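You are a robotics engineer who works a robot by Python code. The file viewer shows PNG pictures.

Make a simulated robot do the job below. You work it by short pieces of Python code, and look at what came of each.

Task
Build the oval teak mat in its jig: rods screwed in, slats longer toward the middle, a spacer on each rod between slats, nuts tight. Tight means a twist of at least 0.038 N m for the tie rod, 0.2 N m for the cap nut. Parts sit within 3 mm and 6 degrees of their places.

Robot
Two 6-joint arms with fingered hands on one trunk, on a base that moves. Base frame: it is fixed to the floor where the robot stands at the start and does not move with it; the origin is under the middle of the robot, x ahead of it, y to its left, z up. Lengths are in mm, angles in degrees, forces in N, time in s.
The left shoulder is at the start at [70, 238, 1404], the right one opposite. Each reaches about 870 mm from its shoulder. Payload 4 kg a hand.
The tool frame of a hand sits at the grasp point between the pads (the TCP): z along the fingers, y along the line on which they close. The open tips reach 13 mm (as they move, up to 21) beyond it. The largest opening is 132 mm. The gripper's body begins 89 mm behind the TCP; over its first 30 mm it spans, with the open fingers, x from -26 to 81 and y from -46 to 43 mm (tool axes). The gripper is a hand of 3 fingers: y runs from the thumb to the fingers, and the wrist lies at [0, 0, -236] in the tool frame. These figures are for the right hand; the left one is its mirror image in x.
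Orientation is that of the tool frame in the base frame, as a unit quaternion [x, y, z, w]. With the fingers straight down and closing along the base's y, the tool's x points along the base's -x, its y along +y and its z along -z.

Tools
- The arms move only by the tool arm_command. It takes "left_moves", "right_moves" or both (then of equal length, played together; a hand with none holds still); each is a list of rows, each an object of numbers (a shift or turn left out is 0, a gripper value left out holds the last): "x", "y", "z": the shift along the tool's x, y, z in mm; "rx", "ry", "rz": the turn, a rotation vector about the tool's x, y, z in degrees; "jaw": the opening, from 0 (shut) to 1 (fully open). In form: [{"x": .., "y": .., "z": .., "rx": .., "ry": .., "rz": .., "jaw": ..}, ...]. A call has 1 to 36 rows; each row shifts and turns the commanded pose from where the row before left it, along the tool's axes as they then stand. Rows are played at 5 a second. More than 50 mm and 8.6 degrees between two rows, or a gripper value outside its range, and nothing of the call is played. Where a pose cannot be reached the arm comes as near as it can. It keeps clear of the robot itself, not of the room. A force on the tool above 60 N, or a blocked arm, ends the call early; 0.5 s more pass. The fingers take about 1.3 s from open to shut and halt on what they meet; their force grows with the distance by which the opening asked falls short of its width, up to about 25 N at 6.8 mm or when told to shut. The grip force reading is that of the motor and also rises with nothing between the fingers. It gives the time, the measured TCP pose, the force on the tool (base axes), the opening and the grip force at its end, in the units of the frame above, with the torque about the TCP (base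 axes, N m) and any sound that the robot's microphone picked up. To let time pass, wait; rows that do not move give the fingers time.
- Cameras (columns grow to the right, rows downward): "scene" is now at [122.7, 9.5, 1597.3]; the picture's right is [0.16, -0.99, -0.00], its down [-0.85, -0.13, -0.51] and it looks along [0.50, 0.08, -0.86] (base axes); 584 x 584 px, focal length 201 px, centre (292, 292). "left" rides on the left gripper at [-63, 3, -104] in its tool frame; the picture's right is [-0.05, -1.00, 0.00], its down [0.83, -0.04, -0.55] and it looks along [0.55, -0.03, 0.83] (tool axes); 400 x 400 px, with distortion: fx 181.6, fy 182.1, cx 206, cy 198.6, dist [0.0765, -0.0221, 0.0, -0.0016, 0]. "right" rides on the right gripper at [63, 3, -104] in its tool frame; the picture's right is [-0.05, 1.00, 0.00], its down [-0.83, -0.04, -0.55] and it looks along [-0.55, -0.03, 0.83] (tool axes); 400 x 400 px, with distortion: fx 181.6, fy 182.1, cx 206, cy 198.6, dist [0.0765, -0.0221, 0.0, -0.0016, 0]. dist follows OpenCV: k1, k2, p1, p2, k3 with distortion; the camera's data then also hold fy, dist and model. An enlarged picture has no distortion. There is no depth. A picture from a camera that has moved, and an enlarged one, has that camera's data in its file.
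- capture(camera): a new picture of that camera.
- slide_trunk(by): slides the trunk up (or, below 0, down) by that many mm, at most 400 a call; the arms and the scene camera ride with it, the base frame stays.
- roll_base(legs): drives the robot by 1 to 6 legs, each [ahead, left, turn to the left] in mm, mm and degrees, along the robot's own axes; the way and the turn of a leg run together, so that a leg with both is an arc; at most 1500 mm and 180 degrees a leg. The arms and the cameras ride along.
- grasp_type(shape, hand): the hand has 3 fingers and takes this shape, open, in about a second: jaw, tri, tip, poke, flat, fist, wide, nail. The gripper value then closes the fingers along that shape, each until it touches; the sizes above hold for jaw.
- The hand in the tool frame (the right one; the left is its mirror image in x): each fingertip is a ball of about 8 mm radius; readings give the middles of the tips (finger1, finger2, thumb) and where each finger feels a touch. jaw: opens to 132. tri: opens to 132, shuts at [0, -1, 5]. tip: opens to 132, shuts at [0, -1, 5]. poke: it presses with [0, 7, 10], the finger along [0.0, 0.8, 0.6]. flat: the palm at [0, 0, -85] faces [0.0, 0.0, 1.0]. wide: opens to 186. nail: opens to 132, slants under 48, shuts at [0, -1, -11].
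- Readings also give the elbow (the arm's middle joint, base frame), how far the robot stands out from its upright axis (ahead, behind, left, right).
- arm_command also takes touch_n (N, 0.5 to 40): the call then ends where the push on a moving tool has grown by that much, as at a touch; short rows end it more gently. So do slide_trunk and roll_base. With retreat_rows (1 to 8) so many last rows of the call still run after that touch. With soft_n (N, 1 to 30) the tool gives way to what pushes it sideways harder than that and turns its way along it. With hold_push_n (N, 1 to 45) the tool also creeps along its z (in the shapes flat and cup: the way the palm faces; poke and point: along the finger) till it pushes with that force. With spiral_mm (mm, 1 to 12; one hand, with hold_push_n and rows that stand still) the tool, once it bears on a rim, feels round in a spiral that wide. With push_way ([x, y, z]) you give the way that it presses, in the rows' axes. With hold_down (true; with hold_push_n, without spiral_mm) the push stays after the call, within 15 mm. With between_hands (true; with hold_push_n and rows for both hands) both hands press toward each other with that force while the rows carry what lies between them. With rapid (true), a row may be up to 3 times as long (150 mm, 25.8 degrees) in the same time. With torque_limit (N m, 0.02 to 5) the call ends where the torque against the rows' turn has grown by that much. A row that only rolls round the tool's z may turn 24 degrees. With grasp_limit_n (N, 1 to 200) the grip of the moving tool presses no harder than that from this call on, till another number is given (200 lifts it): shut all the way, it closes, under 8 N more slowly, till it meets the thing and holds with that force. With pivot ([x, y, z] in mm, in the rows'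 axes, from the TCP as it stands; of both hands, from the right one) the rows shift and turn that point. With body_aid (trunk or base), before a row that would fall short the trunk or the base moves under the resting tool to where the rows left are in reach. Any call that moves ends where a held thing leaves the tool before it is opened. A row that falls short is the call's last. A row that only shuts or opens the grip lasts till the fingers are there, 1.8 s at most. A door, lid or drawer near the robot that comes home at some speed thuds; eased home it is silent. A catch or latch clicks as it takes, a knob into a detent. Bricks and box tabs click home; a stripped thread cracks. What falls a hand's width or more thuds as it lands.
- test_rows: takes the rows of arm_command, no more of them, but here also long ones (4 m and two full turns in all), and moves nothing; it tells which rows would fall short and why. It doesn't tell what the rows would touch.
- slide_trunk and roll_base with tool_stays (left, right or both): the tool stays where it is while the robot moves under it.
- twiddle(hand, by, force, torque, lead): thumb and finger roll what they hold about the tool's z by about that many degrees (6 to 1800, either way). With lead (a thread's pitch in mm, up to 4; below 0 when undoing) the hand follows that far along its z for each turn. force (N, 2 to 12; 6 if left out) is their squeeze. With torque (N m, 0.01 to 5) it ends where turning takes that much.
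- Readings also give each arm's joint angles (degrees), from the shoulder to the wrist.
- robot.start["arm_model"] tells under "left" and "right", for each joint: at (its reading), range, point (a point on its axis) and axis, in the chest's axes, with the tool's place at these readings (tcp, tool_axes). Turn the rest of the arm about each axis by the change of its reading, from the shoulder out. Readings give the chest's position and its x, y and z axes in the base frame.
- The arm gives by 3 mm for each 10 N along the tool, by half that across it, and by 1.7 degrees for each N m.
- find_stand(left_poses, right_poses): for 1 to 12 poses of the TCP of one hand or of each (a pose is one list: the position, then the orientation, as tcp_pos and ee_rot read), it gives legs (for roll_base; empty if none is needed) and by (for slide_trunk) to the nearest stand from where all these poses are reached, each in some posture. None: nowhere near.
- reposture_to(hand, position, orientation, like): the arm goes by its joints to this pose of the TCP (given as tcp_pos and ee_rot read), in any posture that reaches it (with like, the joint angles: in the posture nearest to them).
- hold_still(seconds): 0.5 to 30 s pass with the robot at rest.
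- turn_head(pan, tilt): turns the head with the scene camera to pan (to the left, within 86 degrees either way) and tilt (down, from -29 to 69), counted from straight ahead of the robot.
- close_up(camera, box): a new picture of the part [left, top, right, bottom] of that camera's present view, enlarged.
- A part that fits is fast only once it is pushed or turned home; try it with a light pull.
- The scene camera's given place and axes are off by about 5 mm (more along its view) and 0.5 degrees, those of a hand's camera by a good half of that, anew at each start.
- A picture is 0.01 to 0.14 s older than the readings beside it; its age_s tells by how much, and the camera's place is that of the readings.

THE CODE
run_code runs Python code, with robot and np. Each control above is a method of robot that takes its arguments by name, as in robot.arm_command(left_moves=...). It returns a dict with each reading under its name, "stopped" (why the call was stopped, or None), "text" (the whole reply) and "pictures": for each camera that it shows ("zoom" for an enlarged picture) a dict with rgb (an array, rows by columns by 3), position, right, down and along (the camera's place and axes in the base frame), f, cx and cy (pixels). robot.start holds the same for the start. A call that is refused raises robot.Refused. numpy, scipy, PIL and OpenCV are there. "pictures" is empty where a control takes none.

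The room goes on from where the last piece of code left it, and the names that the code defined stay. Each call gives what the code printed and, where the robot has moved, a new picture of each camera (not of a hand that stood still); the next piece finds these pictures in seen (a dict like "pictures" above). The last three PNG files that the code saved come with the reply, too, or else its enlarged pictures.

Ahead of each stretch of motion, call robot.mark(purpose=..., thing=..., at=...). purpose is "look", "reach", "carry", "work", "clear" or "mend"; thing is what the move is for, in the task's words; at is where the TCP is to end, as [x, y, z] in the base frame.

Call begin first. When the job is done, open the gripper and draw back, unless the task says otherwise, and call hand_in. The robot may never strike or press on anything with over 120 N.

Request:
begin()

```text
The code runs in /workdir/runs/start0.
clock: 0.0
left_tcp_pos: [606.3, 130.9, 985.8]
left_ee_rot: [0.0, 1.0, 0.001, -0.001]
left_force: [0.4, 0.1, 0.4]
left_moment: [0.02, -0.01, 0.02]
left_opening: 132.1
left_grasp_force: 0.0
left_shape: jaw
left_fingertips: [[-12.1, 73.5, 5.1], [11.6, 74.4, 5.1], [0.2, -75.3, 3.8]]
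left_joint angles: [39.5, -12.5, 0.0, 63.2, -9.9, -103.0, 95.7]
left_elbow: [293.2, 168.9, 1182.6]
right_tcp_pos: [400.5, -327.3, 1204.7]
right_ee_rot: [0.0, 1.0, 0.001, 0.0]
right_force: [-0.2, 0.3, 1.3]
right_moment: [-0.03, -0.02, -0.01]
right_opening: 131.6
right_grasp_force: 0.1
right_shape: jaw
right_fingertips: [[12.4, 74.2, 5.2], [-12.0, 73.9, 4.9], [-0.1, -74.9, 4.4]]
right_joint angles: [-16.8, 146.0, 0.0, 126.3, -48.9, 45.3, 117.8]
right_elbow: [174.9, -416.6, 1647.5]
trunk travel left (down, up): [-850.0, 90.0]
robot x, y, heading: [-0.4, 0.9, -0.0]
stands out: [694.0, 235.0, 302.0, 493.0]
chest position: [3.3, -1.3, 1403.9]
chest axes: [[1.0, 0.0, -0.0027], [0.0, 1.0, 0.0009], [0.0027, -0.0009, 1.0]]
head pan, tilt: [9.0, 59.3]
at 0 s; pictures: scene, right, left
```

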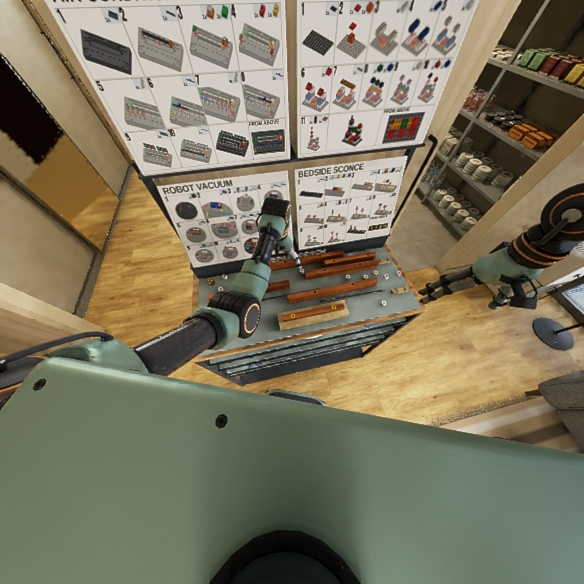

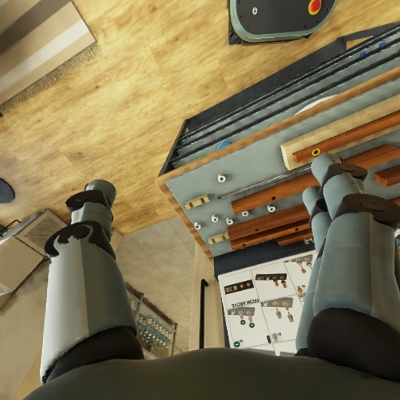

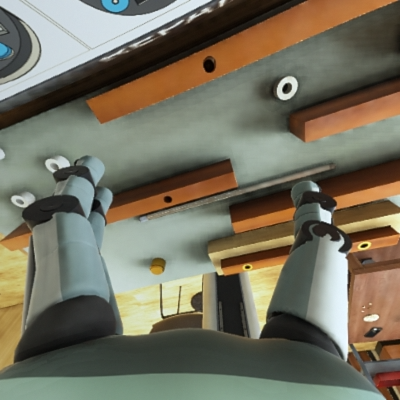

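```python
import numpy as np, cv2, json
from PIL import Image
print(robot.start.keys())
print(robot.start['arm_model'])
for k,v in robot.start['pictures'].items():
    print(k,{a:(b if a!='rgb' else b.shape) for a,b in v.items()})
r=robot.close_up(camera='scene',box=[180,200,430,400])
z=r['pictures']['zoom']; print({a:(b if a!='rgb' else b.shape) for a,b in z.items()})
```

```text
dict_keys(['stopped', 'text', 'clock', 'left_tcp_pos', 'left_ee_rot', 'left_force', 'left_moment', 'left_opening', 'left_grasp_force', 'left_shape', 'left_fingertips', 'left_joint angles', 'left_elbow', 'right_tcp_pos', 'right_ee_rot', 'right_force', 'right_moment', 'right_opening', 'right_grasp_force', 'right_shape', 'right_fingertips', 'right_joint angles', 'right_elbow', 'trunk travel left (down, up)', 'robot x, y, heading', 'stands out', 'chest position', 'chest axes', 'head pan, tilt', 'pictures', 'arm_model'])
{'left': {'at': [39.45, -12.5, 0.0, 63.15, -9.9, -102.99, 95.75], 'range': [[-66.0, 170.0], [-23.0, 147.0], [0.0, 0.0], [2.0, 144.0], [-164.0, 164.0], [-115.0, 115.0], [-172.0, 172.0]], 'point': [[66.2, 169.1, 0.5], [66.2, 238.9, 0.4], [126.0, 218.0, -71.9], [288.7, 169.3, -221.5], [392.7, 153.7, -227.1], [600.5, 132.7, -177.9], [600.7, 132.7, -232.9]], 'axis': [[0.0, -1.0, 0.0009], [0.7704, 0.0005, 0.6375], [0.0, 0.0, 0.0], [-0.138, -0.9762, 0.1676], [-0.9685, 0.0975, -0.2292], [-0.1003, -0.995, 0.0003], [-0.0044, 0.0007, 1.0]], 'slides': [False, False, False, False, False, False, False], 'tcp': [601.5, 132.6, -414.3], 'tool_axes': [[-1.0, 0.0001, -0.0044], [0.0001, 1.0, -0.0007], [0.0044, -0.0007, -1.0]]}, 'right': {'at': [-16.78, 145.96, 0.0, 126.29, -48.89, 45.29, 117.75], 'range': [[-66.0, 170.0], [-23.0, 147.0], [0.0, 0.0], [2.0, 144.0], [-164.0, 164.0], [-115.0, 115.0], [-172.0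, 172.0]], 'point': [[66.2, -166.7, 0.8], [66.2, -236.5, 0.8], [89.0, -290.2, 77.2], [170.8, -415.7, 246.9], [257.3, -395.8, 190.3], [392.9, -324.9, 39.9], [393.2, -324.9, -15.1]], 'axis': [[0.0, -1.0, 0.0009], [-0.9582, 0.0002, 0.2861], [0.0, 0.0, 0.0], [0.1601, 0.8291, 0.5357], [0.6321, 0.3307, -0.7008], [-0.466, 0.8848, -0.0027], [0.0046, -0.0006, -1.0]], 'slides': [False, False, False, False, False, False, False], 'tcp': [394.0, -325.0, -196.4], 'tool_axes': [[-1.0, -0.0003, -0.0046], [-0.0003, 1.0, -0.0006], [0.0046, -0.0006, -1.0]]}}
scene {'position': array([ 122.7,    9.5, 1597.3]), 'right': array([ 0.1572, -0.9876, -0.0013]), 'down': array([-0.8507, -0.1348, -0.508 ]), 'along': array([ 0.5015,  0.081 , -0.8614]), 'f': 200.9, 'cx': 292.0, 'cy': 292.0, 'age_s': 0.045, 'rgb': (584, 584, 3)}
right {'position': array([ 339.4, -324.1, 1308.4]), 'right': array([5.190e-02, 9.987e-01, 2.000e-04]), 'down': array([ 0.8304, -0.0433,  0.5555]), 'along': array([ 0.5549, -0.0286, -0.8314]), 'f': 181.6, 'cx': 206.0, 'cy': 198.6, 'fy': 182.1, 'dist': array([ 0.0765, -0.0221,  0.    , -0.0016,  0.    ]), 'model': 'radial', 'age_s': 0.046, 'rgb': (400, 400, 3)}
left {'position': array([ 669.3,  134.2, 1091.7]), 'right': array([ 0.0521, -0.9987, -0.0011]), 'down': array([-0.8295, -0.0439,  0.5567]), 'along': array([-0.556 , -0.028 , -0.8307]), 'f': 181.6, 'cx': 206.0, 'cy': 198.6, 'fy': 182.1, 'dist': array([ 0.0765, -0.0221,  0.    , -0.0016,  0.    ]), 'model': 'radial', 'age_s': 0.019, 'rgb': (400, 400, 3)}
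{'position': array([ 122.7,    9.5, 1597.3]), 'right': array([ 0.1572, -0.9876, -0.0013]), 'down': array([-0.8507, -0.1348, -0.508 ]), 'along': array([ 0.5015,  0.081 , -0.8614]), 'f': 469.2, 'cx': 261.6, 'cy': 273.3, 'age_s': 0.045, 'rgb': (584, 584, 3)}
at 0 s; pictures: 002_zoom.png
```

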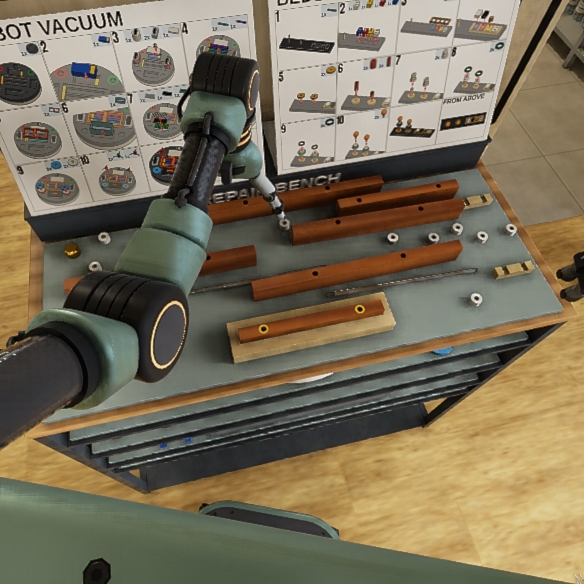

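```python
Z={}
for n,b in dict(a=[270,265,360,355],b=[330,245,425,340],c=[185,240,275,330]).items():
    Z[n]=robot.close_up(camera='scene',box=b)['pictures']['zoom']
```

```text
at 0 s; pictures: 003_zoom.png, 004_zoom.png, 005_zoom.png
```

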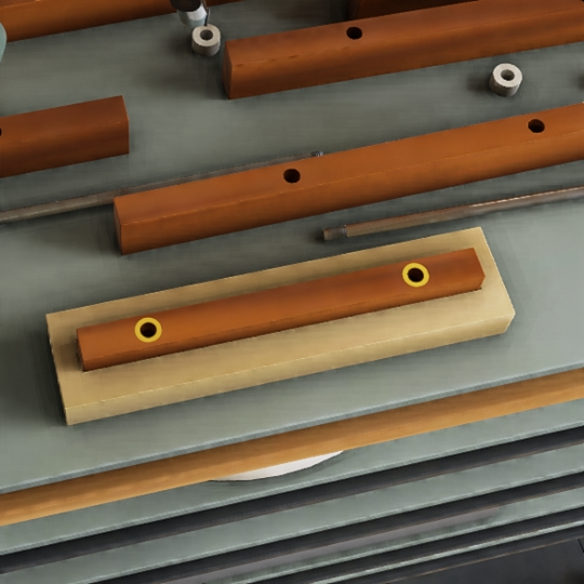

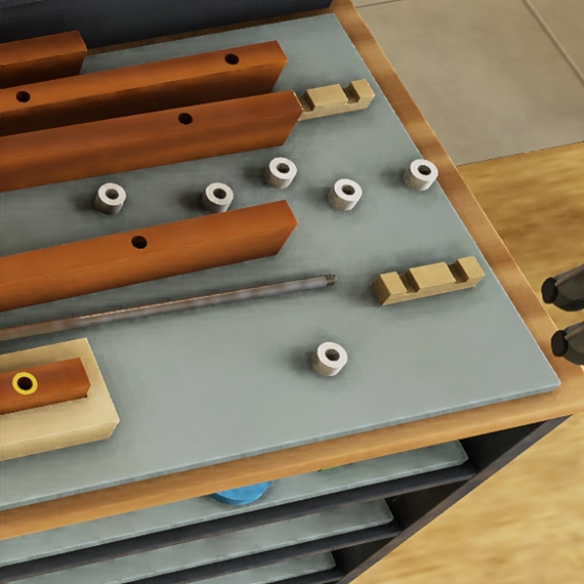

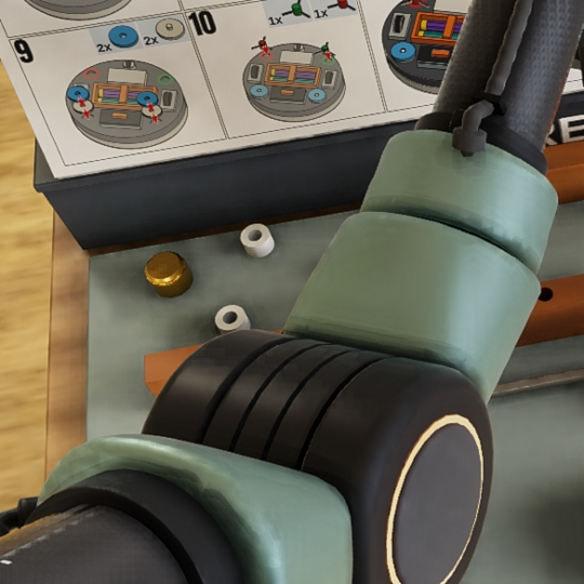

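```python
Z['r1']=robot.close_up(camera='right',box=[150,120,290,260])['pictures']['zoom']
Z['l1']=robot.close_up(camera='left',box=[0,0,400,400])['pictures']['zoom']
Z['l2']=robot.close_up(camera='left',box=[110,130,290,310])['pictures']['zoom']
```

```text
at 0 s; pictures: 006_zoom.png, 007_zoom.png, 008_zoom.png
```

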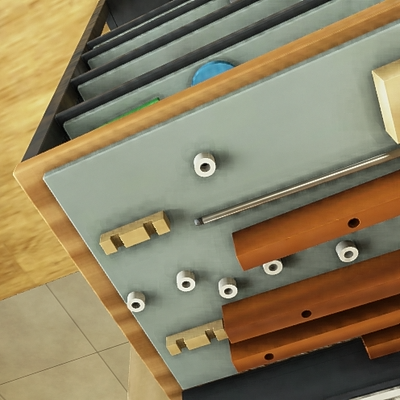

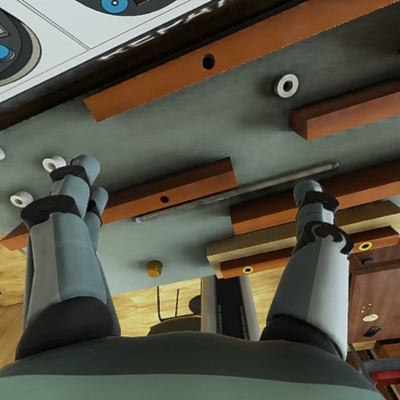

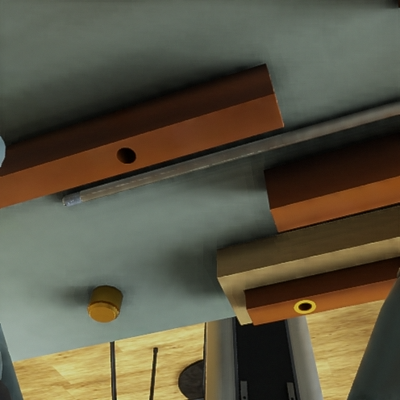

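```python
from scipy.spatial.transform import Rotation as Rot
np.set_printoptions(precision=1,suppress=True,linewidth=160)
def ray(p,u,v):
    fx=p['f']; fy=p.get('fy',fx)
    if 'dist' in p and p['dist'] is not None:
        K=np.array([[fx,0,p['cx']],[0,fy,p['cy']],[0,0,1.]])
        x,y=cv2.undistortPoints(np.array([[[u,v]]],float),K,np.array(p['dist'],float))[0,0]
    else: x,y=(u-p['cx'])/fx,(v-p['cy'])/fy
    d=np.array(p['along'])+x*np.array(p['right'])+y*np.array(p['down'])
    return np.array(p['position'],float),d/np.linalg.norm(d)
def onz(p,u,v,z):
    o,d=ray(p,u,v); return o+d*(z-o[2])/d[2]
def tri(*obs):
    A=np.zeros((3,3));b=np.zeros(3);rs=[]
    for p,u,v in obs:
        o,d=ray(p,u,v);M=np.eye(3)-np.outer(d,d);A+=M;b+=M@o;rs.append((o,M))
    X=np.linalg.solve(A,b)
    return X,[round(float(np.linalg.norm(M@(X-o))),1) for o,M in rs]
def proj(p,X):
    X=np.atleast_2d(np.array(X,float))-np.array(p['position'])
    x=X@np.array(p['right']);y=X@np.array(p['down']);z=X@np.array(p['along'])
    x=x/z;y=y/z
    if 'dist' in p and p['dist'] is not None:
        k1,k2,p1,p2,k3=p['dist'];r2=x*x+y*y;s=1+k1*r2+k2*r2*r2+k3*r2**3
        x,y=x*s+2*p1*x*y+p2*(r2+2*x*x),y*s+p1*(r2+2*y*y)+2*p2*x*y
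    return np.squeeze(np.c_[x*p['f']+p['cx'],y*p.get('fy',p['f'])+p['cy']])
for a,b in [((329,354),(205,166)),((422,170),(134,302)),((347,189),(185,283)),((281,167),(228,290)),((111,192),(346,254)),((139,242),(353,223)),((185,119),(306,314)),((232,59),(269,356)),((560,386),(43,177))]:
    print(tri((Z['b'],*a),(Z['r1'],*b)))
print(tri((Z['a'],148,329),(Z['l2'],305,307)))
print(tri((Z['a'],148,329),(Z['l1'],248,270)))
print(tri((Z['a'],415,274),(Z['l1'],365,246)))
print(tri((Z['a'],206,36),(Z['l1'],287,86)))
print(tri((Z['c'],256,235),(Z['l1'],0,153)))
print(tri((Z['c'],231,316),(Z['l1'],18,200)))
```

```text
(array([ 557.7, -295.4,  877.8]), [6.4, 6.4])
(array([ 715.1, -371. ,  883.7]), [5.7, 5.7])
(array([ 689.3, -316. ,  885.4]), [6.2, 6.2])
(array([ 701.7, -271.1,  885. ]), [6.1, 6.1])
(array([ 664.7, -152.3,  879.6]), [6.0, 6.0])
(array([ 604.4, -164.1,  911.1]), [6.8, 6.8])
(array([ 710.4, -195.5,  915. ]), [6.8, 6.8])
(array([ 767.9, -229.2,  917.8]), [6.2, 6.2])
(array([ 566. , -448.9,  866. ]), [7.9, 7.9])
(array([421.9,  55.5, 910.9]), [0.5, 0.5])
(array([422. ,  55.5, 910.7]), [0.5, 0.5])
(array([481.5, -94.1, 910. ]), [0.1, 0.1])
(array([660.6,  52.5, 873.2]), [0.5, 0.5])
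(array([575. , 379.6, 871.7]), [4.3, 4.3])
(array([510.9, 376.7, 878.2]), [0.9, 0.9])
at 0 s; pictures: none, as the robot has not moved
```

```python
Z['l3']=robot.close_up(camera='left',box=[120,185,186,251])['pictures']['zoom']
Z['l4']=robot.close_up(camera='left',box=[290,135,356,201])['pictures']['zoom']
Z['l5']=robot.close_up(camera='left',box=[205,225,271,291])['pictures']['zoom']
def up(p,name,s=2):
    Image.fromarray(p['rgb']).resize((p['rgb'].shape[1]*s,p['rgb'].shape[0]*s),Image.BICUBIC).save(name)
up(Z['l3'],'a.png');up(Z['l4'],'b.png');up(Z['l5'],'c.png')
```

```text
at 0 s; pictures: a.png, b.png, c.png
```

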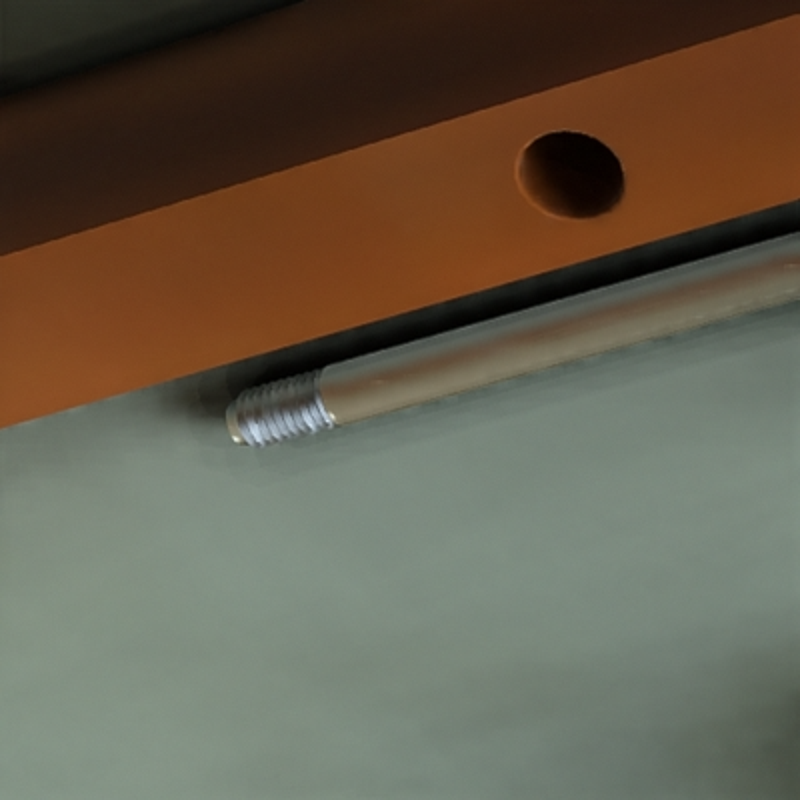

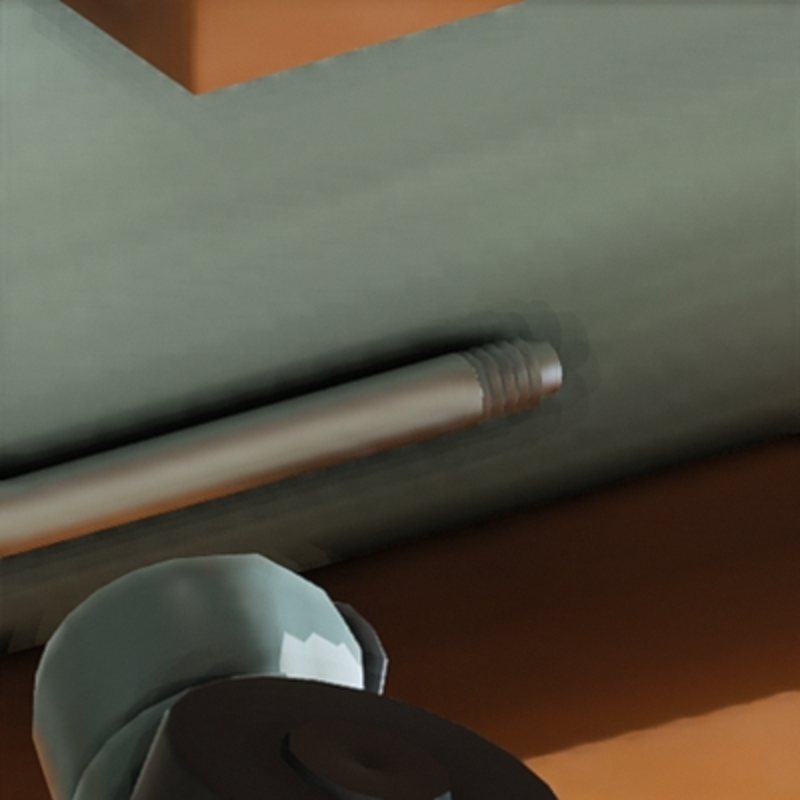

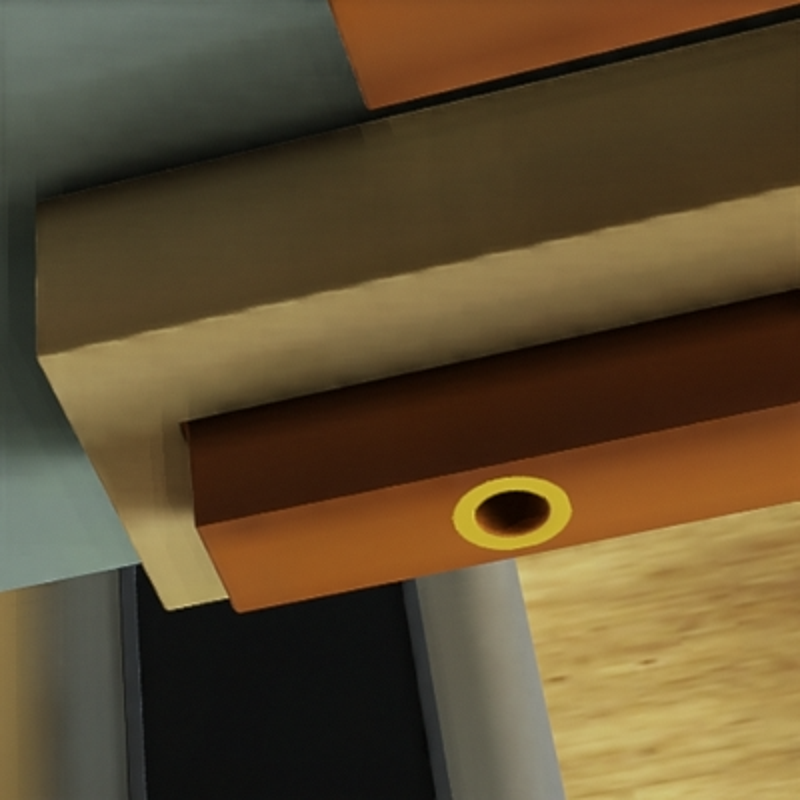

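```python
zt=863
def P2(n,u,v,z,s=2): return onz(Z[n],(u+.5)/s-.5,(v+.5)/s-.5,z)
for n,pts in dict(l3=[(228,424),(240,420),(328,397),(322,368),(338,425)],l4=[(562,368),(538,376),(477,385),(462,352),(485,420)]).items():
    print(n,[P2(n,*p,zt+4) for p in pts])
print('hole',[P2('l3',*p,zt+35) for p in [(515,172),(625,180),(567,131),(575,218)]])
print('insert',[P2('l5',*p,910.7) for p in [(453,515),(572,510),(475,515),(550,511),(197,527),(240,611)]])
Z['s1']=robot.close_up(camera='scene',box=[295,300,345,350])['pictures']['zoom']
Z['s2']=robot.close_up(camera='scene',box=[360,265,410,315])['pictures']['zoom']
Z['r2']=robot.close_up(camera='right',box=[195,165,245,215])['pictures']['zoom']
up(Z['s1'],'a.png',1);up(Z['s2'],'b.png',1);up(Z['r2'],'c.png')
```

```text
l3 [array([472.2, 231.4, 867. ]), array([473. , 229.7, 867. ]), array([477.6, 217.6, 867. ]), array([482.5, 217.8, 867. ]), array([472.8, 216.9, 867. ])]
l4 [array([579.7, -38.7, 867. ]), array([578.6, -36.5, 867. ]), array([577.3, -30.4, 867. ]), array([580.9, -27.3, 867. ]), array([573.3, -33. , 867. ])]
hole [array([536. , 182.6, 898. ]), array([535.6, 171.1, 898. ]), array([541.5, 176.8, 898. ]), array([530.4, 176.7, 898. ])]
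insert [array([421. ,  63.8, 910.7]), array([422.9,  48.4, 910.7]), array([421.2,  60.9, 910.7]), array([422.5,  51.2, 910.7]), array([416.7,  97. , 910.7]), array([398.6,  89.3, 910.7])]
at 0 s; pictures: a.png, b.png, c.png
```

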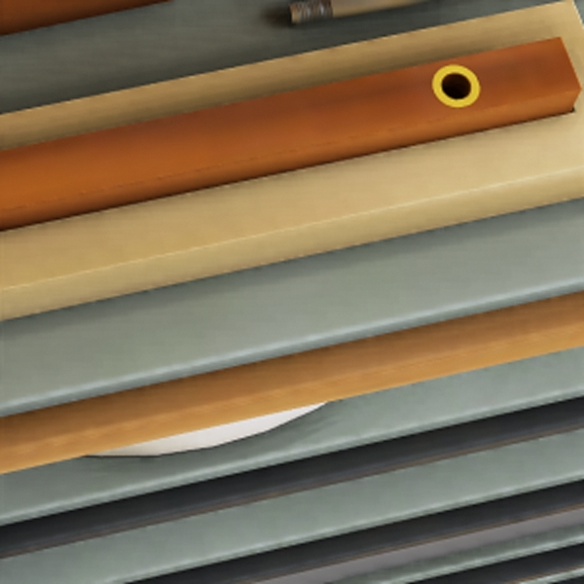

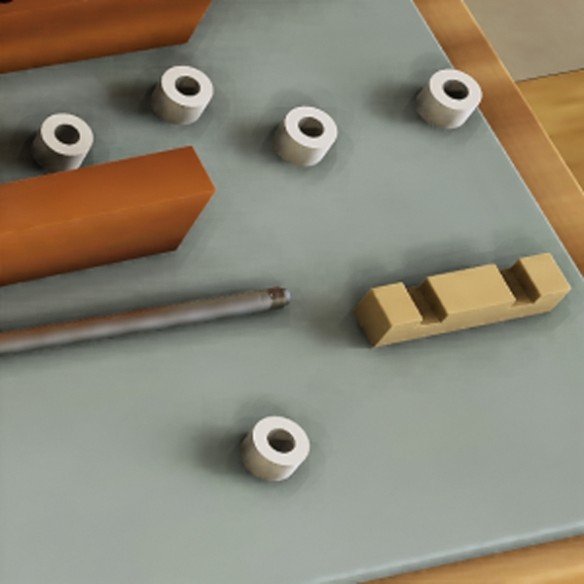

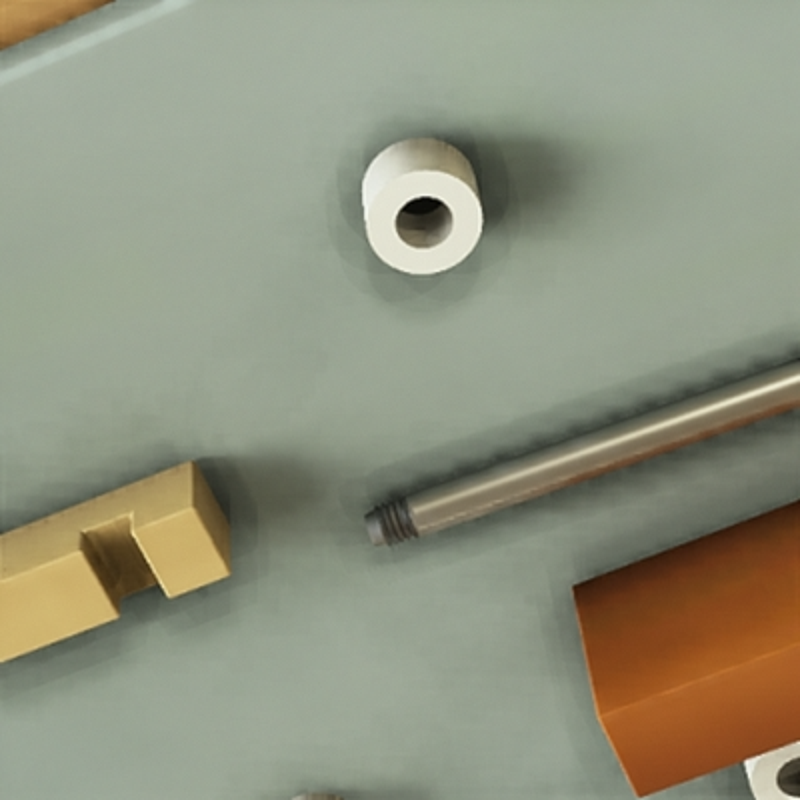

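```python
import time
O=np.array([451.7,-19.3,0]); ang=np.arctan2(59.5,149.6); U=np.array([np.cos(ang),np.sin(ang),0]); V=np.array([-np.sin(ang),np.cos(ang),0]); W=np.array([0,0,1.])
print(np.degrees(ang))
def B(u,v,z): return O+u*U+v*V+z*W
def toB(X):
    X=np.array(X,float)-O; return np.array([X@U,X@V,X@W]).T
def ortho(pics,z,ur=(-100,380),vr=(-480,480),s=1.5,grid=50):
    us=np.arange(ur[1],ur[0],-1/s); vs=np.arange(vr[1],vr[0],-1/s)
    VV,UU=np.meshgrid(vs,us)
    X=O+UU.reshape(-1,1)*U+VV.reshape(-1,1)*V+z*W
    out=np.zeros((len(us),len(vs),3),np.uint8)
    for p in pics:
        q=proj(p,X).astype(np.float32).reshape(len(us),len(vs),2)
        h,w=p['rgb'].shape[:2]
        im=cv2.remap(p['rgb'],q[...,0],q[...,1],cv2.INTER_CUBIC)
        m=(q[...,0]>=1)&(q[...,0]<w-1)&(q[...,1]>=1)&(q[...,1]<h-1)&(((X-p['position'])@p['along'])>0).reshape(q.shape[:2])
        out[m]=im[m]
    if grid:
        for u in range(int(np.ceil(ur[0]/grid)*grid),int(ur[1]),grid):
            y=int(round((ur[1]-u)*s)); cv2.line(out,(0,y),(12,y),(255,255,0),1); cv2.putText(out,str(u),(14,y+4),0,0.4,(255,255,0),1)
            for v in range(int(np.ceil(vr[0]/grid)*grid),int(vr[1]),grid):
                x=int(round((vr[1]-v)*s)); cv2.drawMarker(out,(x,y),(0,255,255),cv2.MARKER_CROSS,5,1)
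        for v in range(int(np.ceil(vr[0]/grid)*grid),int(vr[1]),grid):
            x=int(round((vr[1]-v)*s)); cv2.putText(out,str(v),(x-12,12),0,0.4,(255,255,0),1)
    return out
def tiles(cam,box,step):
    out=[]
    for y in range(box[1],box[3],step-4):
        for x in range(box[0],box[2],step-4):
            out.append(robot.close_up(camera=cam,box=[x,y,x+step,y+step])['pictures']['zoom'])
    return out
TS=tiles('scene',[180,225,430,370],96)
TL=tiles('left',[0,0,290,290],104)
Image.fromarray(ortho(TS,900)).save('a.png'); Image.fromarray(ortho(TL,900)).save('b.png');Image.fromarray(ortho(TL,864)).save('c.png')
```

```text
21.689064964615802
at 0 s; pictures: a.png, b.png, c.png
```

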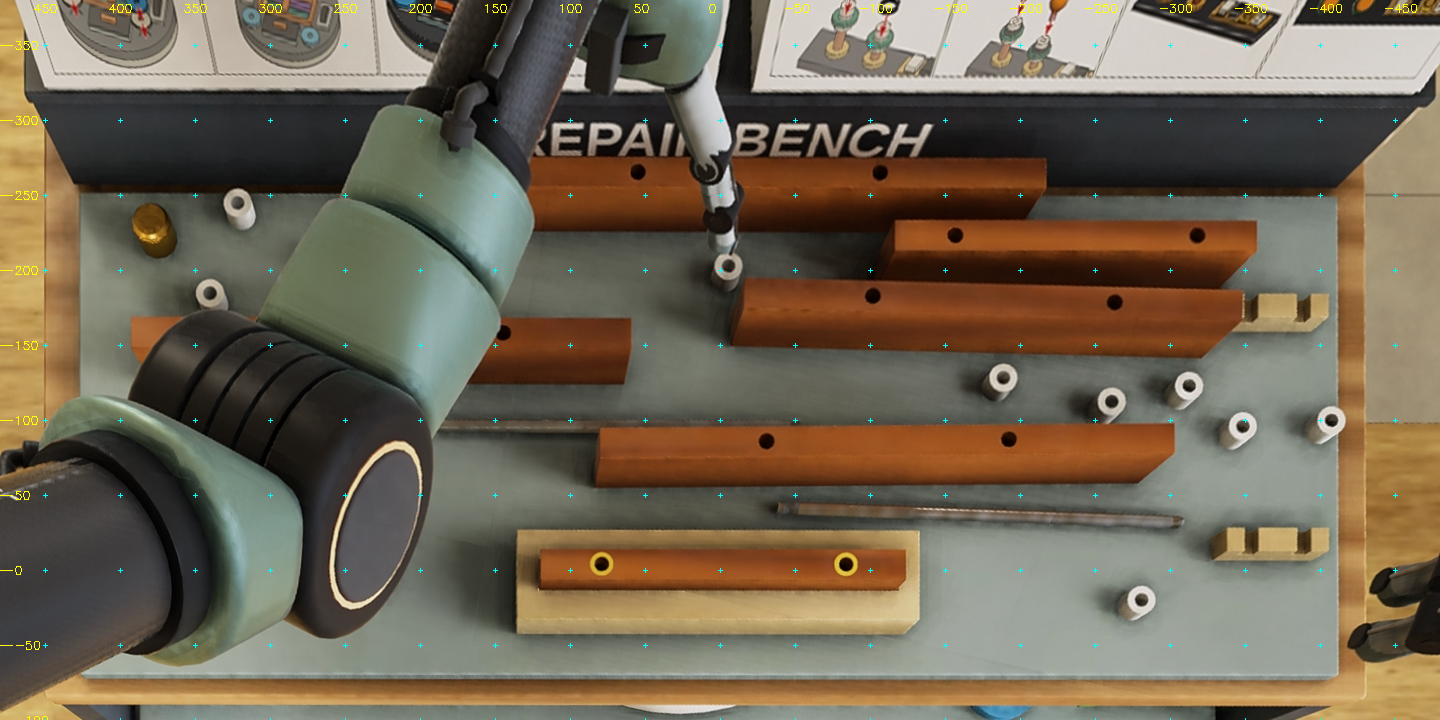

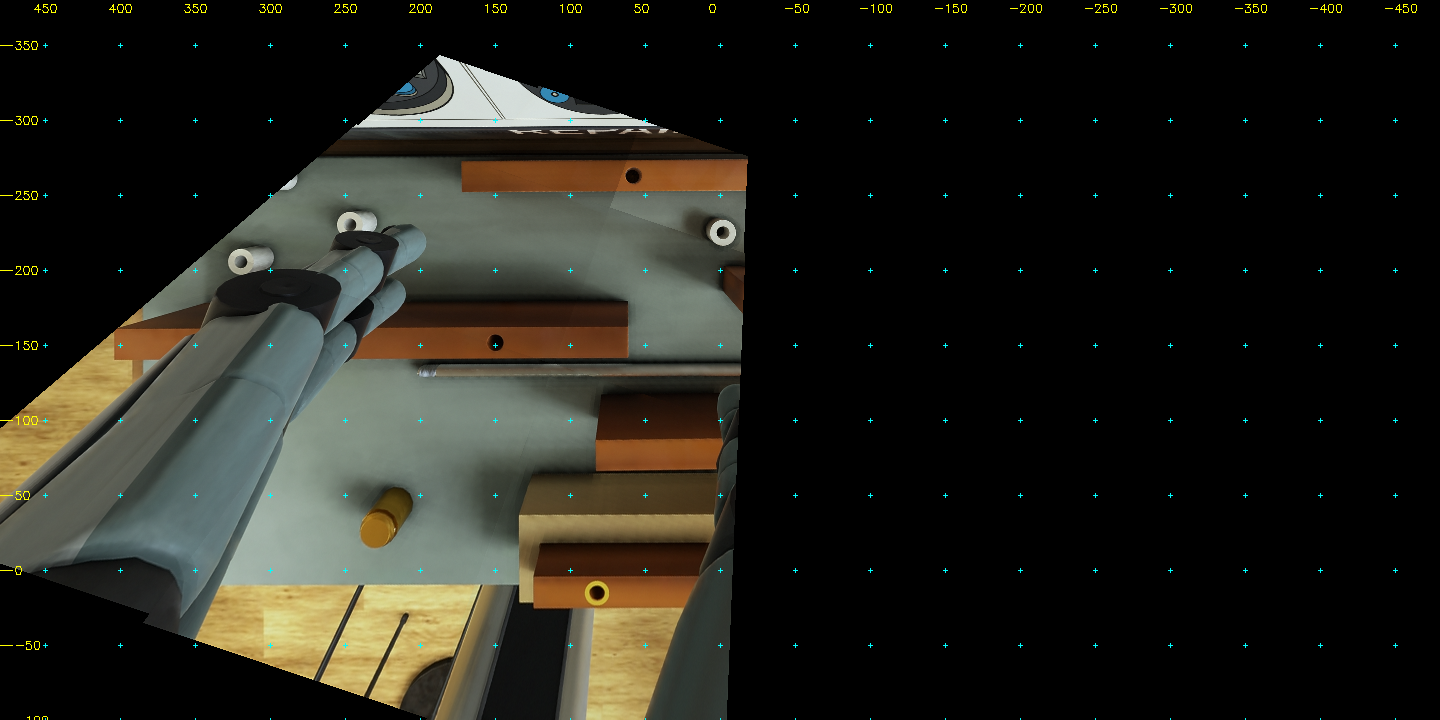

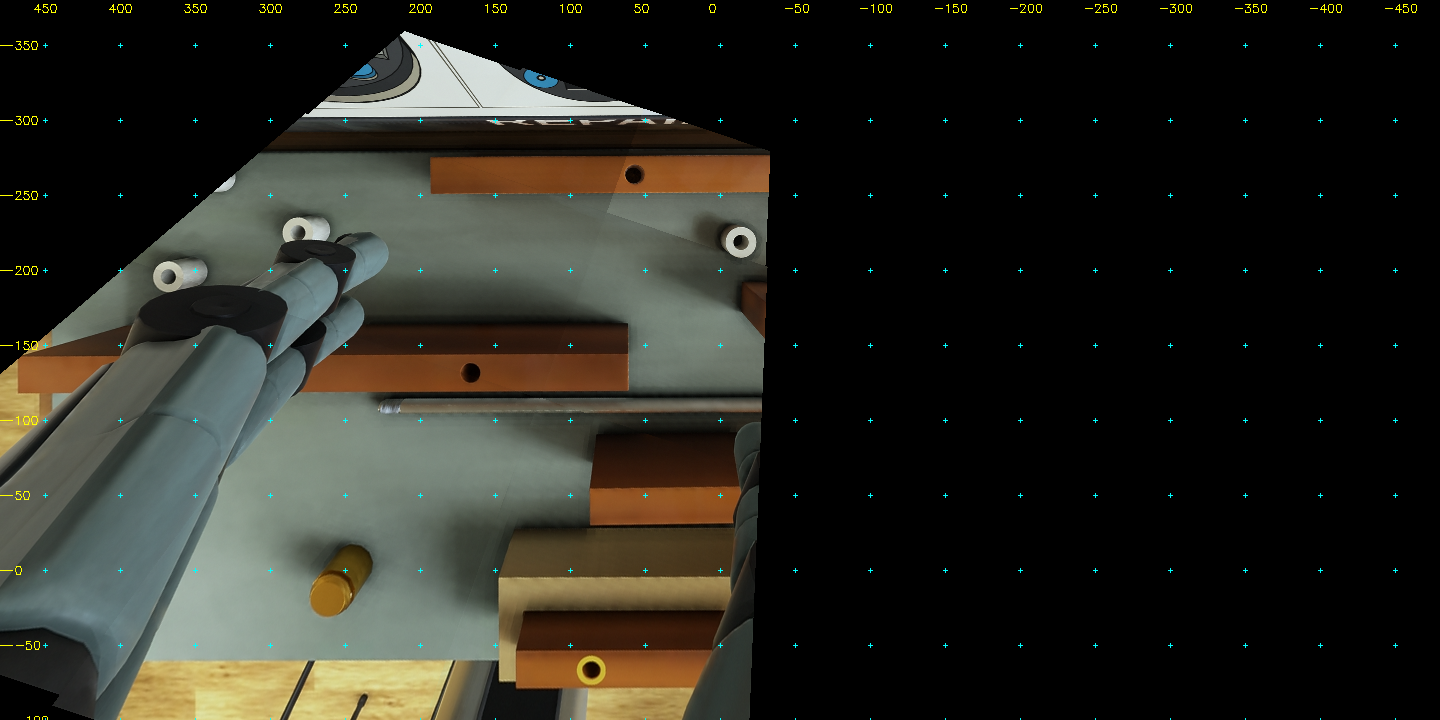

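```python
Z['s3']=robot.close_up(camera='scene',box=[225,200,321,296])['pictures']['zoom']
Z['l6']=robot.close_up(camera='left',box=[0,0,200,200])['pictures']['zoom']
Z['r3']=robot.close_up(camera='right',box=[190,200,330,340])['pictures']['zoom']
up(Z['s3'],'a.png',2);up(Z['l6'],'b.png');up(Z['r3'],'c.png')
```

```text
at 0 s; pictures: a.png, b.png, c.png
```

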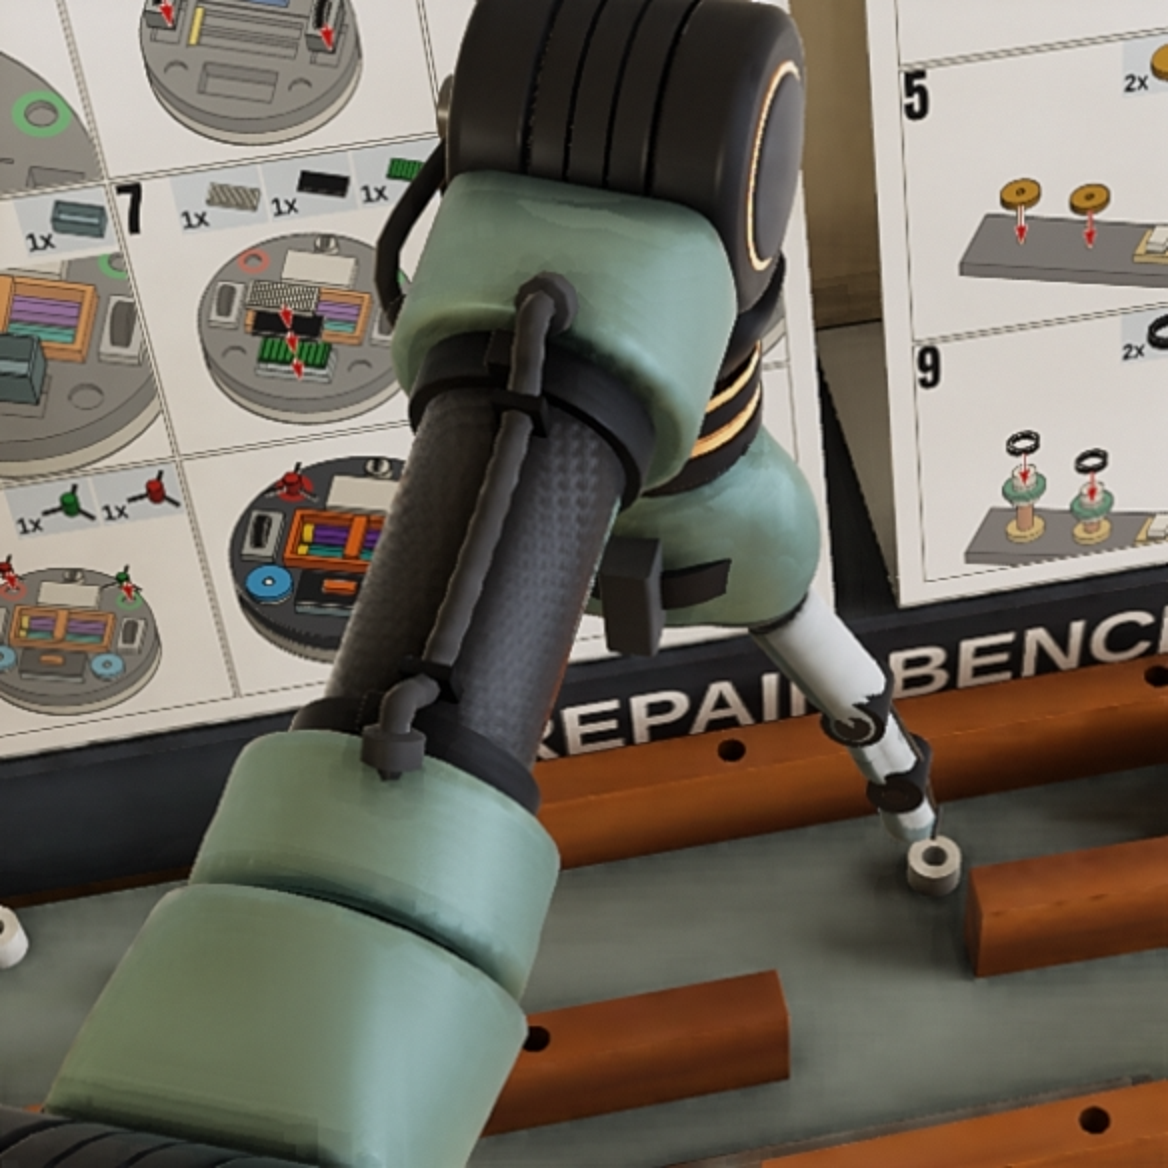

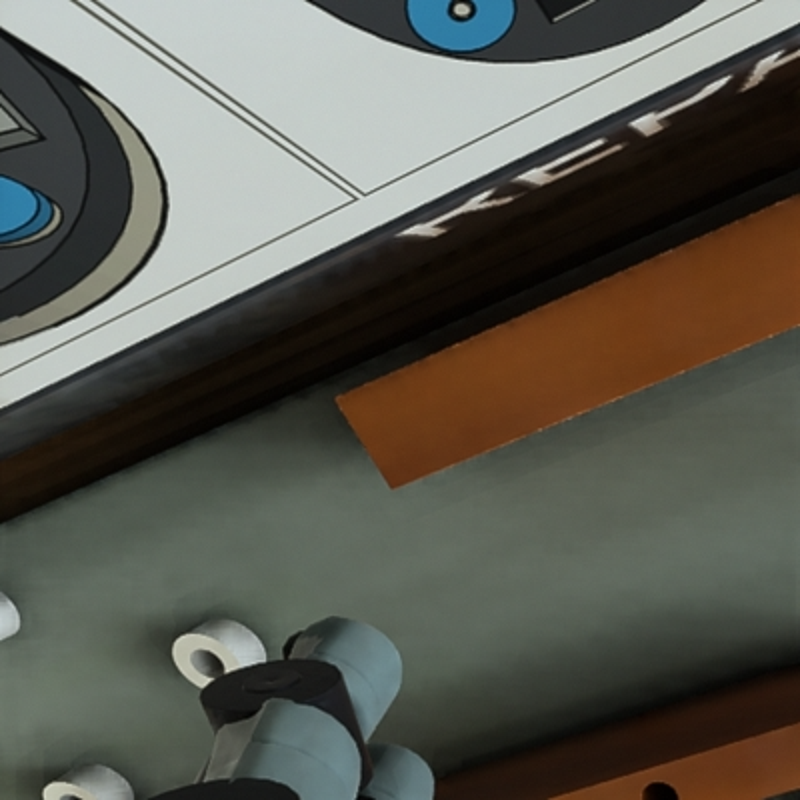

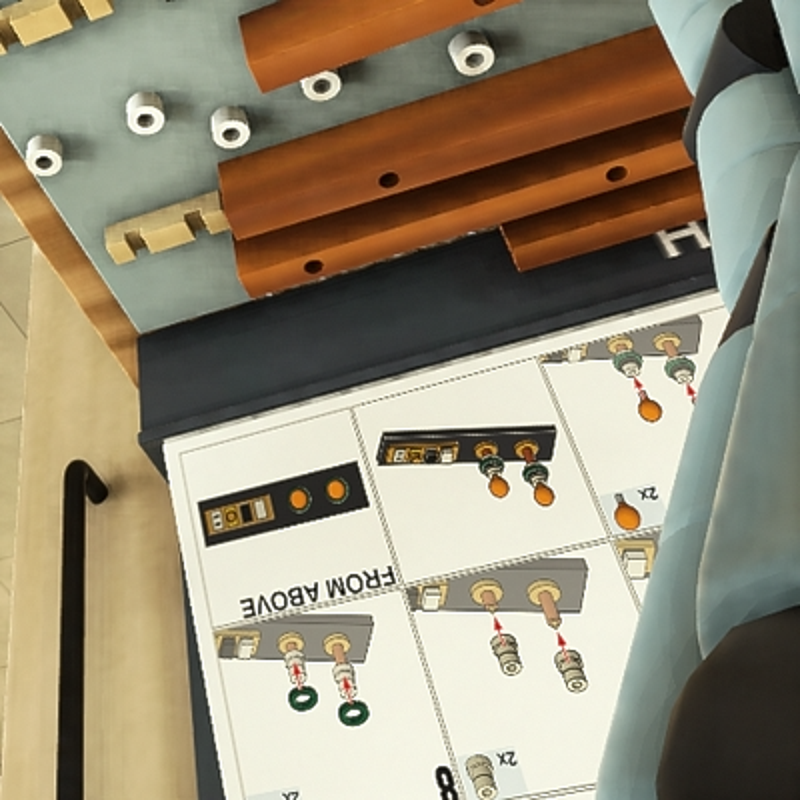

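```python
def h(n,u,v,s=2): return (Z[n],(u+.5)/s-.5,(v+.5)/s-.5)
def T(*o):
    X,e=tri(*o); return toB(X),e
print('poster corner',T(h('s3',238,695),h('l6',361,196)))
print('poster blue',T(h('s3',268,582),h('l6',461,10)))
print('D hole',T(h('s3',731,750),(Z['l1'],209,62)))
print('E hole',T(h('s3',536,1038),h('l3',570,175)))
print('E corner top far',T(h('s3',779,971),(Z['l2'],275,97,)))
print('E corner top near',T(h('s3',788,1016),(Z['l2'],284,126)))
print('E corner bot far',toB(onz(Z['l2'],266,65,862)),'bot near',toB(onz(*h('s3',789,1079),862)))
print('B corner bot',T(h('s3',977,976),(Z['l1'],290,113)))
print('A corner top near',T((Z['a'],119,225),h('l5',370,109)))
print('jig top far left',T((Z['a'],47,315),h('l5',40,358)))
print('jig top near left',T((Z['a'],65,407),h('l5',166,610)))
print('jig bot far left', [toB(onz(*h('l5',38,203),z)) for z in (858,860,862,864)])
print('jig bot near left', [toB(onz(Z['a'],68,424,z)) for z in (858,860,862,864)])
print('spacer mid',T(h('s3',935,856),(Z['l1'],287,86)))
print('rod end',T((Z['a'],322,154),h('l4',562,368)))
print('camL',toB(Z['l1']['position']))
```

```text
poster corner (array([326.2, 196.3, 871.4]), [39.7, 39.7])
poster blue (array([324.6, 156.4, 932.5]), [53.9, 53.9])
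D hole (array([262.7,  56.6, 903.7]), [0.9, 0.9])
E hole (array([155.1, 145.8, 906.4]), [1.5, 1.5])
E corner top far (array([163.3,  60.6, 906. ]), [1.3, 1.3])
E corner top near (array([145.2,  60.8, 905.2]), [0.7, 0.7])
E corner bot far [162.7  61.8 862. ] bot near [146.7  59.9 862. ]
B corner bot (array([185.9, -20. , 844.2]), [0.3, 0.3])
A corner top near (array([ 72.2,  81.8, 905.8]), [0.2, 0.2])
jig top far left (array([ 29.2, 135.4, 893.9]), [0.9, 0.9])
jig top near left (array([-29.4, 135.5, 894.6]), [0.6, 0.6])
jig bot far left [array([ 21.2, 139. , 858. ]), array([ 23.2, 138.3, 860. ]), array([ 25.3, 137.7, 862. ]), array([ 27.3, 137. , 864. ])]
jig bot near left [array([-26.5, 134.5, 858. ]), array([-27.3, 134.5, 860. ]), array([-28. , 134.6, 862. ]), array([-28.7, 134.6, 864. ])]
spacer mid (array([220.9, -10.5, 874.4]), [0.8, 0.8])
rod end (array([113.8, -63. , 870.1]), [0.5, 0.5])
camL [ 258.9   62.2 1091.7]
at 0 s; pictures: none, as the robot has not moved
```

```python
def uz(*obs):
    A=[];b=[]
    for p,u,v in obs:
        o,d=ray(p,u,v);o=toB(o);d=np.array([d@U,d[2]]);n=np.array([-d[1],d[0]]);n/=np.linalg.norm(n);A.append(n);b.append(n@o[[0,2]])
    return np.linalg.lstsq(np.array(A),np.array(b),rcond=None)[0]
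print('poster border',uz(h('s3',238,695),h('l6',361,196)))
print('poster bottom',uz(h('s3',100,745),h('l6',200,320)))
print('mat back edge',toB(onz(*h('l6',100,478),865.5)),'wall foot',toB(onz(*h('l6',100,412),862)))
print('right: poster border',uz(h('s3',238,695),h('r3',352,408)))
# poster lean from its side edges in the scene picture
S0=robot.start['pictures']['scene']
Z['s4']=robot.close_up(camera='scene',box=[50,0,470,290])['pictures']['zoom'];up(Z['s4'],'a.png',2)
```

```text
poster border [291.3 944.2]
poster bottom [288.1 934.5]
mat back edge [279.8 267.2 865.5] wall foot [293.2 256.7 862. ]
right: poster border [256.6 982.8]
at 0 s; pictures: a.png
```

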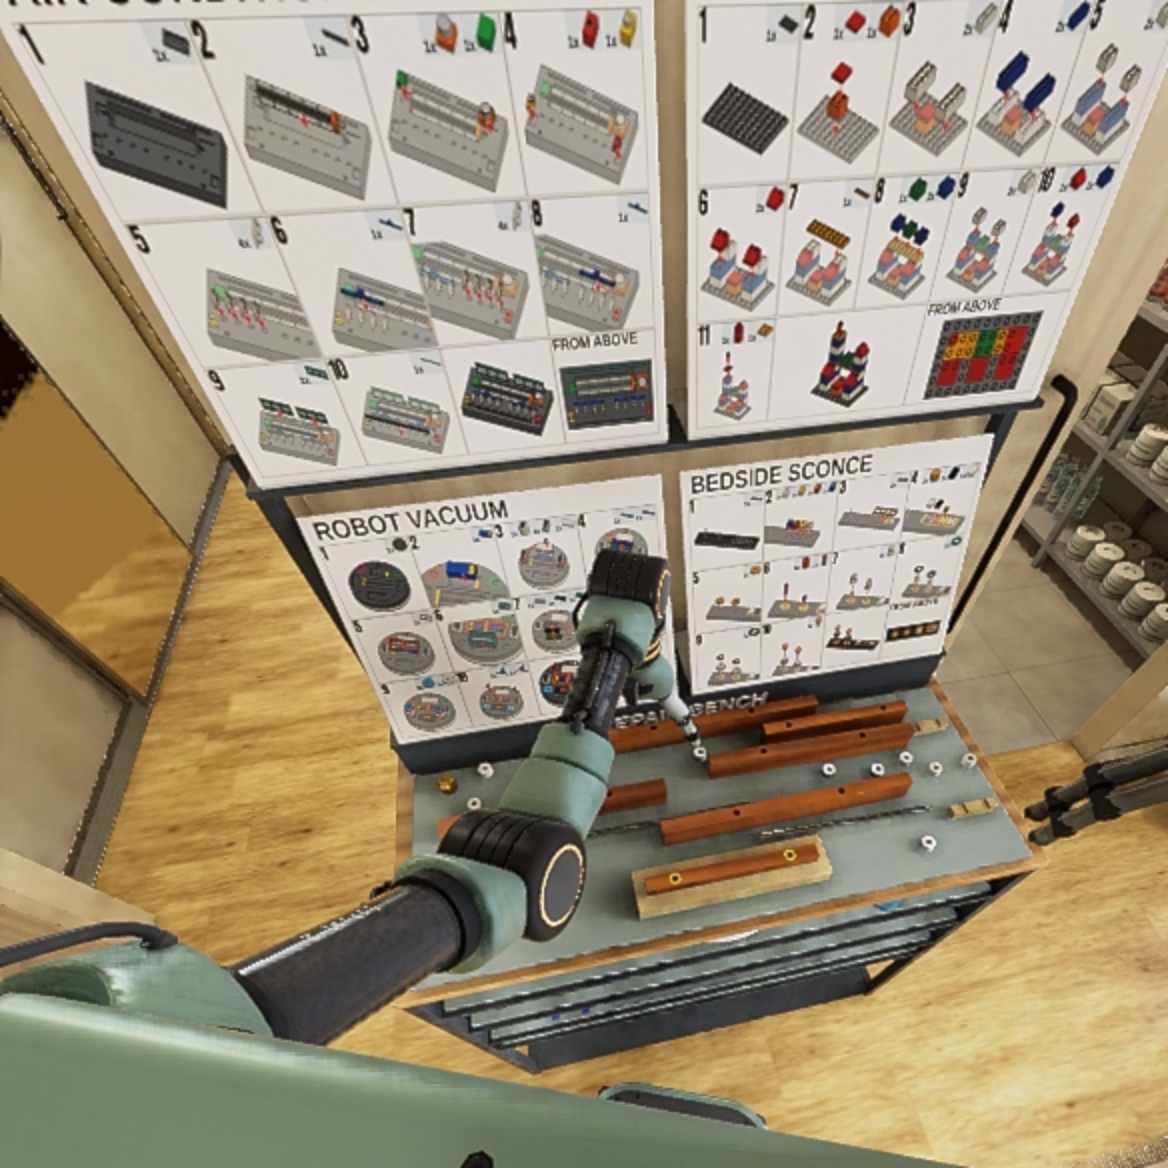

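```python
def onplane(o_,axis,val):
    p,u,v=o_;o,d=ray(p,u,v);ob=toB(o);db=np.array([d@U,d@V,d[2]]);t=(val-ob[axis])/db[axis];return ob+t*db
bl=onplane(h('s4',398,743),2,935);print(bl,onplane(h('s4',298,517),1,bl[1]))
br=onplane(h('s4',941,652),2,935);print(br,onplane(h('s4',993,434),1,br[1]))
for vv in (445,455,465): print('shelf',onplane(h('s4',248,490),1,vv),onplane(h('s4',1043,400),1,-vv+10))
print('upper poster',onplane(h('s4',1036,397),1,br[1]),onplane(h('s4',1165,20),1,br[1]))
print('base front',onplane(h('s4',680,1100),2,250),onplane(h('s4',680,1100),2,100),onplane(h('s4',680,1100),2,350))
print('bench front foot',onplane(h('s4',535,1070),2,0),onplane(h('s4',868,993),2,0),'top',onplane(h('s4',1046,855),2,862))
AM=robot.start['arm_model']
def fk(hand,q,allpts=False):
    m=AM[hand];R=np.eye(3);t=np.zeros(3);pts=[];axs=[]
    for i in range(7):
        a=np.array(m['axis'][i],float);p=np.array(m['point'][i],float)
        pts.append(R@p+t);axs.append(R@a)
        if np.linalg.norm(a)<.5: continue
        Ri=Rot.from_rotvec(a/np.linalg.norm(a)*np.radians(q[i]-m['at'][i])).as_matrix()
        t=t+R@(p-Ri@p);R=R@Ri
    P=R@np.array(m['tcp'])+t;Rt=R@np.array(m['tool_axes']).T
    return (P,Rt,np.array(pts),np.array(axs)) if allpts else (P,Rt)
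def ik(hand,P,R,q0,it=60):
    q=np.array(q0,float);rg=np.array(AM[hand]['range'])
    for k in range(it):
        p,r,pts,axs=fk(hand,q,True)
        e=np.r_[P-p,200*Rot.from_matrix(R@r.T).as_rotvec()]
        if np.linalg.norm(e)<.05: break
        J=np.r_[np.cross(axs,p-pts).T,200*axs.T]
        dq=np.degrees(J.T@np.linalg.solve(J@J.T+25*np.eye(6),e))
        dq*=min(1,20/max(1e-9,np.abs(dq).max()))
        q=np.clip(q+dq,rg[:,0],rg[:,1])
    p,r=fk(hand,q)
    return q,np.linalg.norm(P-p),np.degrees(np.linalg.norm(Rot.from_matrix(R@r.T).as_rotvec()))
print(fk('left',AM['left']['at']),fk('right',AM['right']['at']))
```

```text
[293.2 437.  935. ] [ 409.2  437.  1214.1]
[ 290.  -435.9  935. ] [ 394.7 -435.9 1217.3]
shelf [ 354.7  445.  1276.2] [ 338.1 -435.  1279.9]
shelf [ 376.6  455.  1265.4] [ 349.  -445.  1274.4]
shelf [ 398.5  465.  1254.6] [ 359.8 -455.  1269. ]
upper poster [ 351.9 -435.9 1277.1] [ 411.3 -435.9 1530.3]
base front [-222.   119.5  250. ] [-213.9  116.2  100. ] [-227.4  121.6  350. ]
bench front foot [-57.6 467.8   0. ] [ -64.4 -456.8    0. ] top [ -61.6 -460.8  862. ]
(array([ 601.5,  132.6, -414.3]), array([[-1.,  0.,  0.],
       [ 0.,  1., -0.],
       [-0., -0., -1.]])) (array([ 394. , -325. , -196.4]), array([[-1., -0.,  0.],
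       [-0.,  1., -0.],
       [-0., -0., -1.]]))
at 0 s; pictures: none, as the robot has not moved
```

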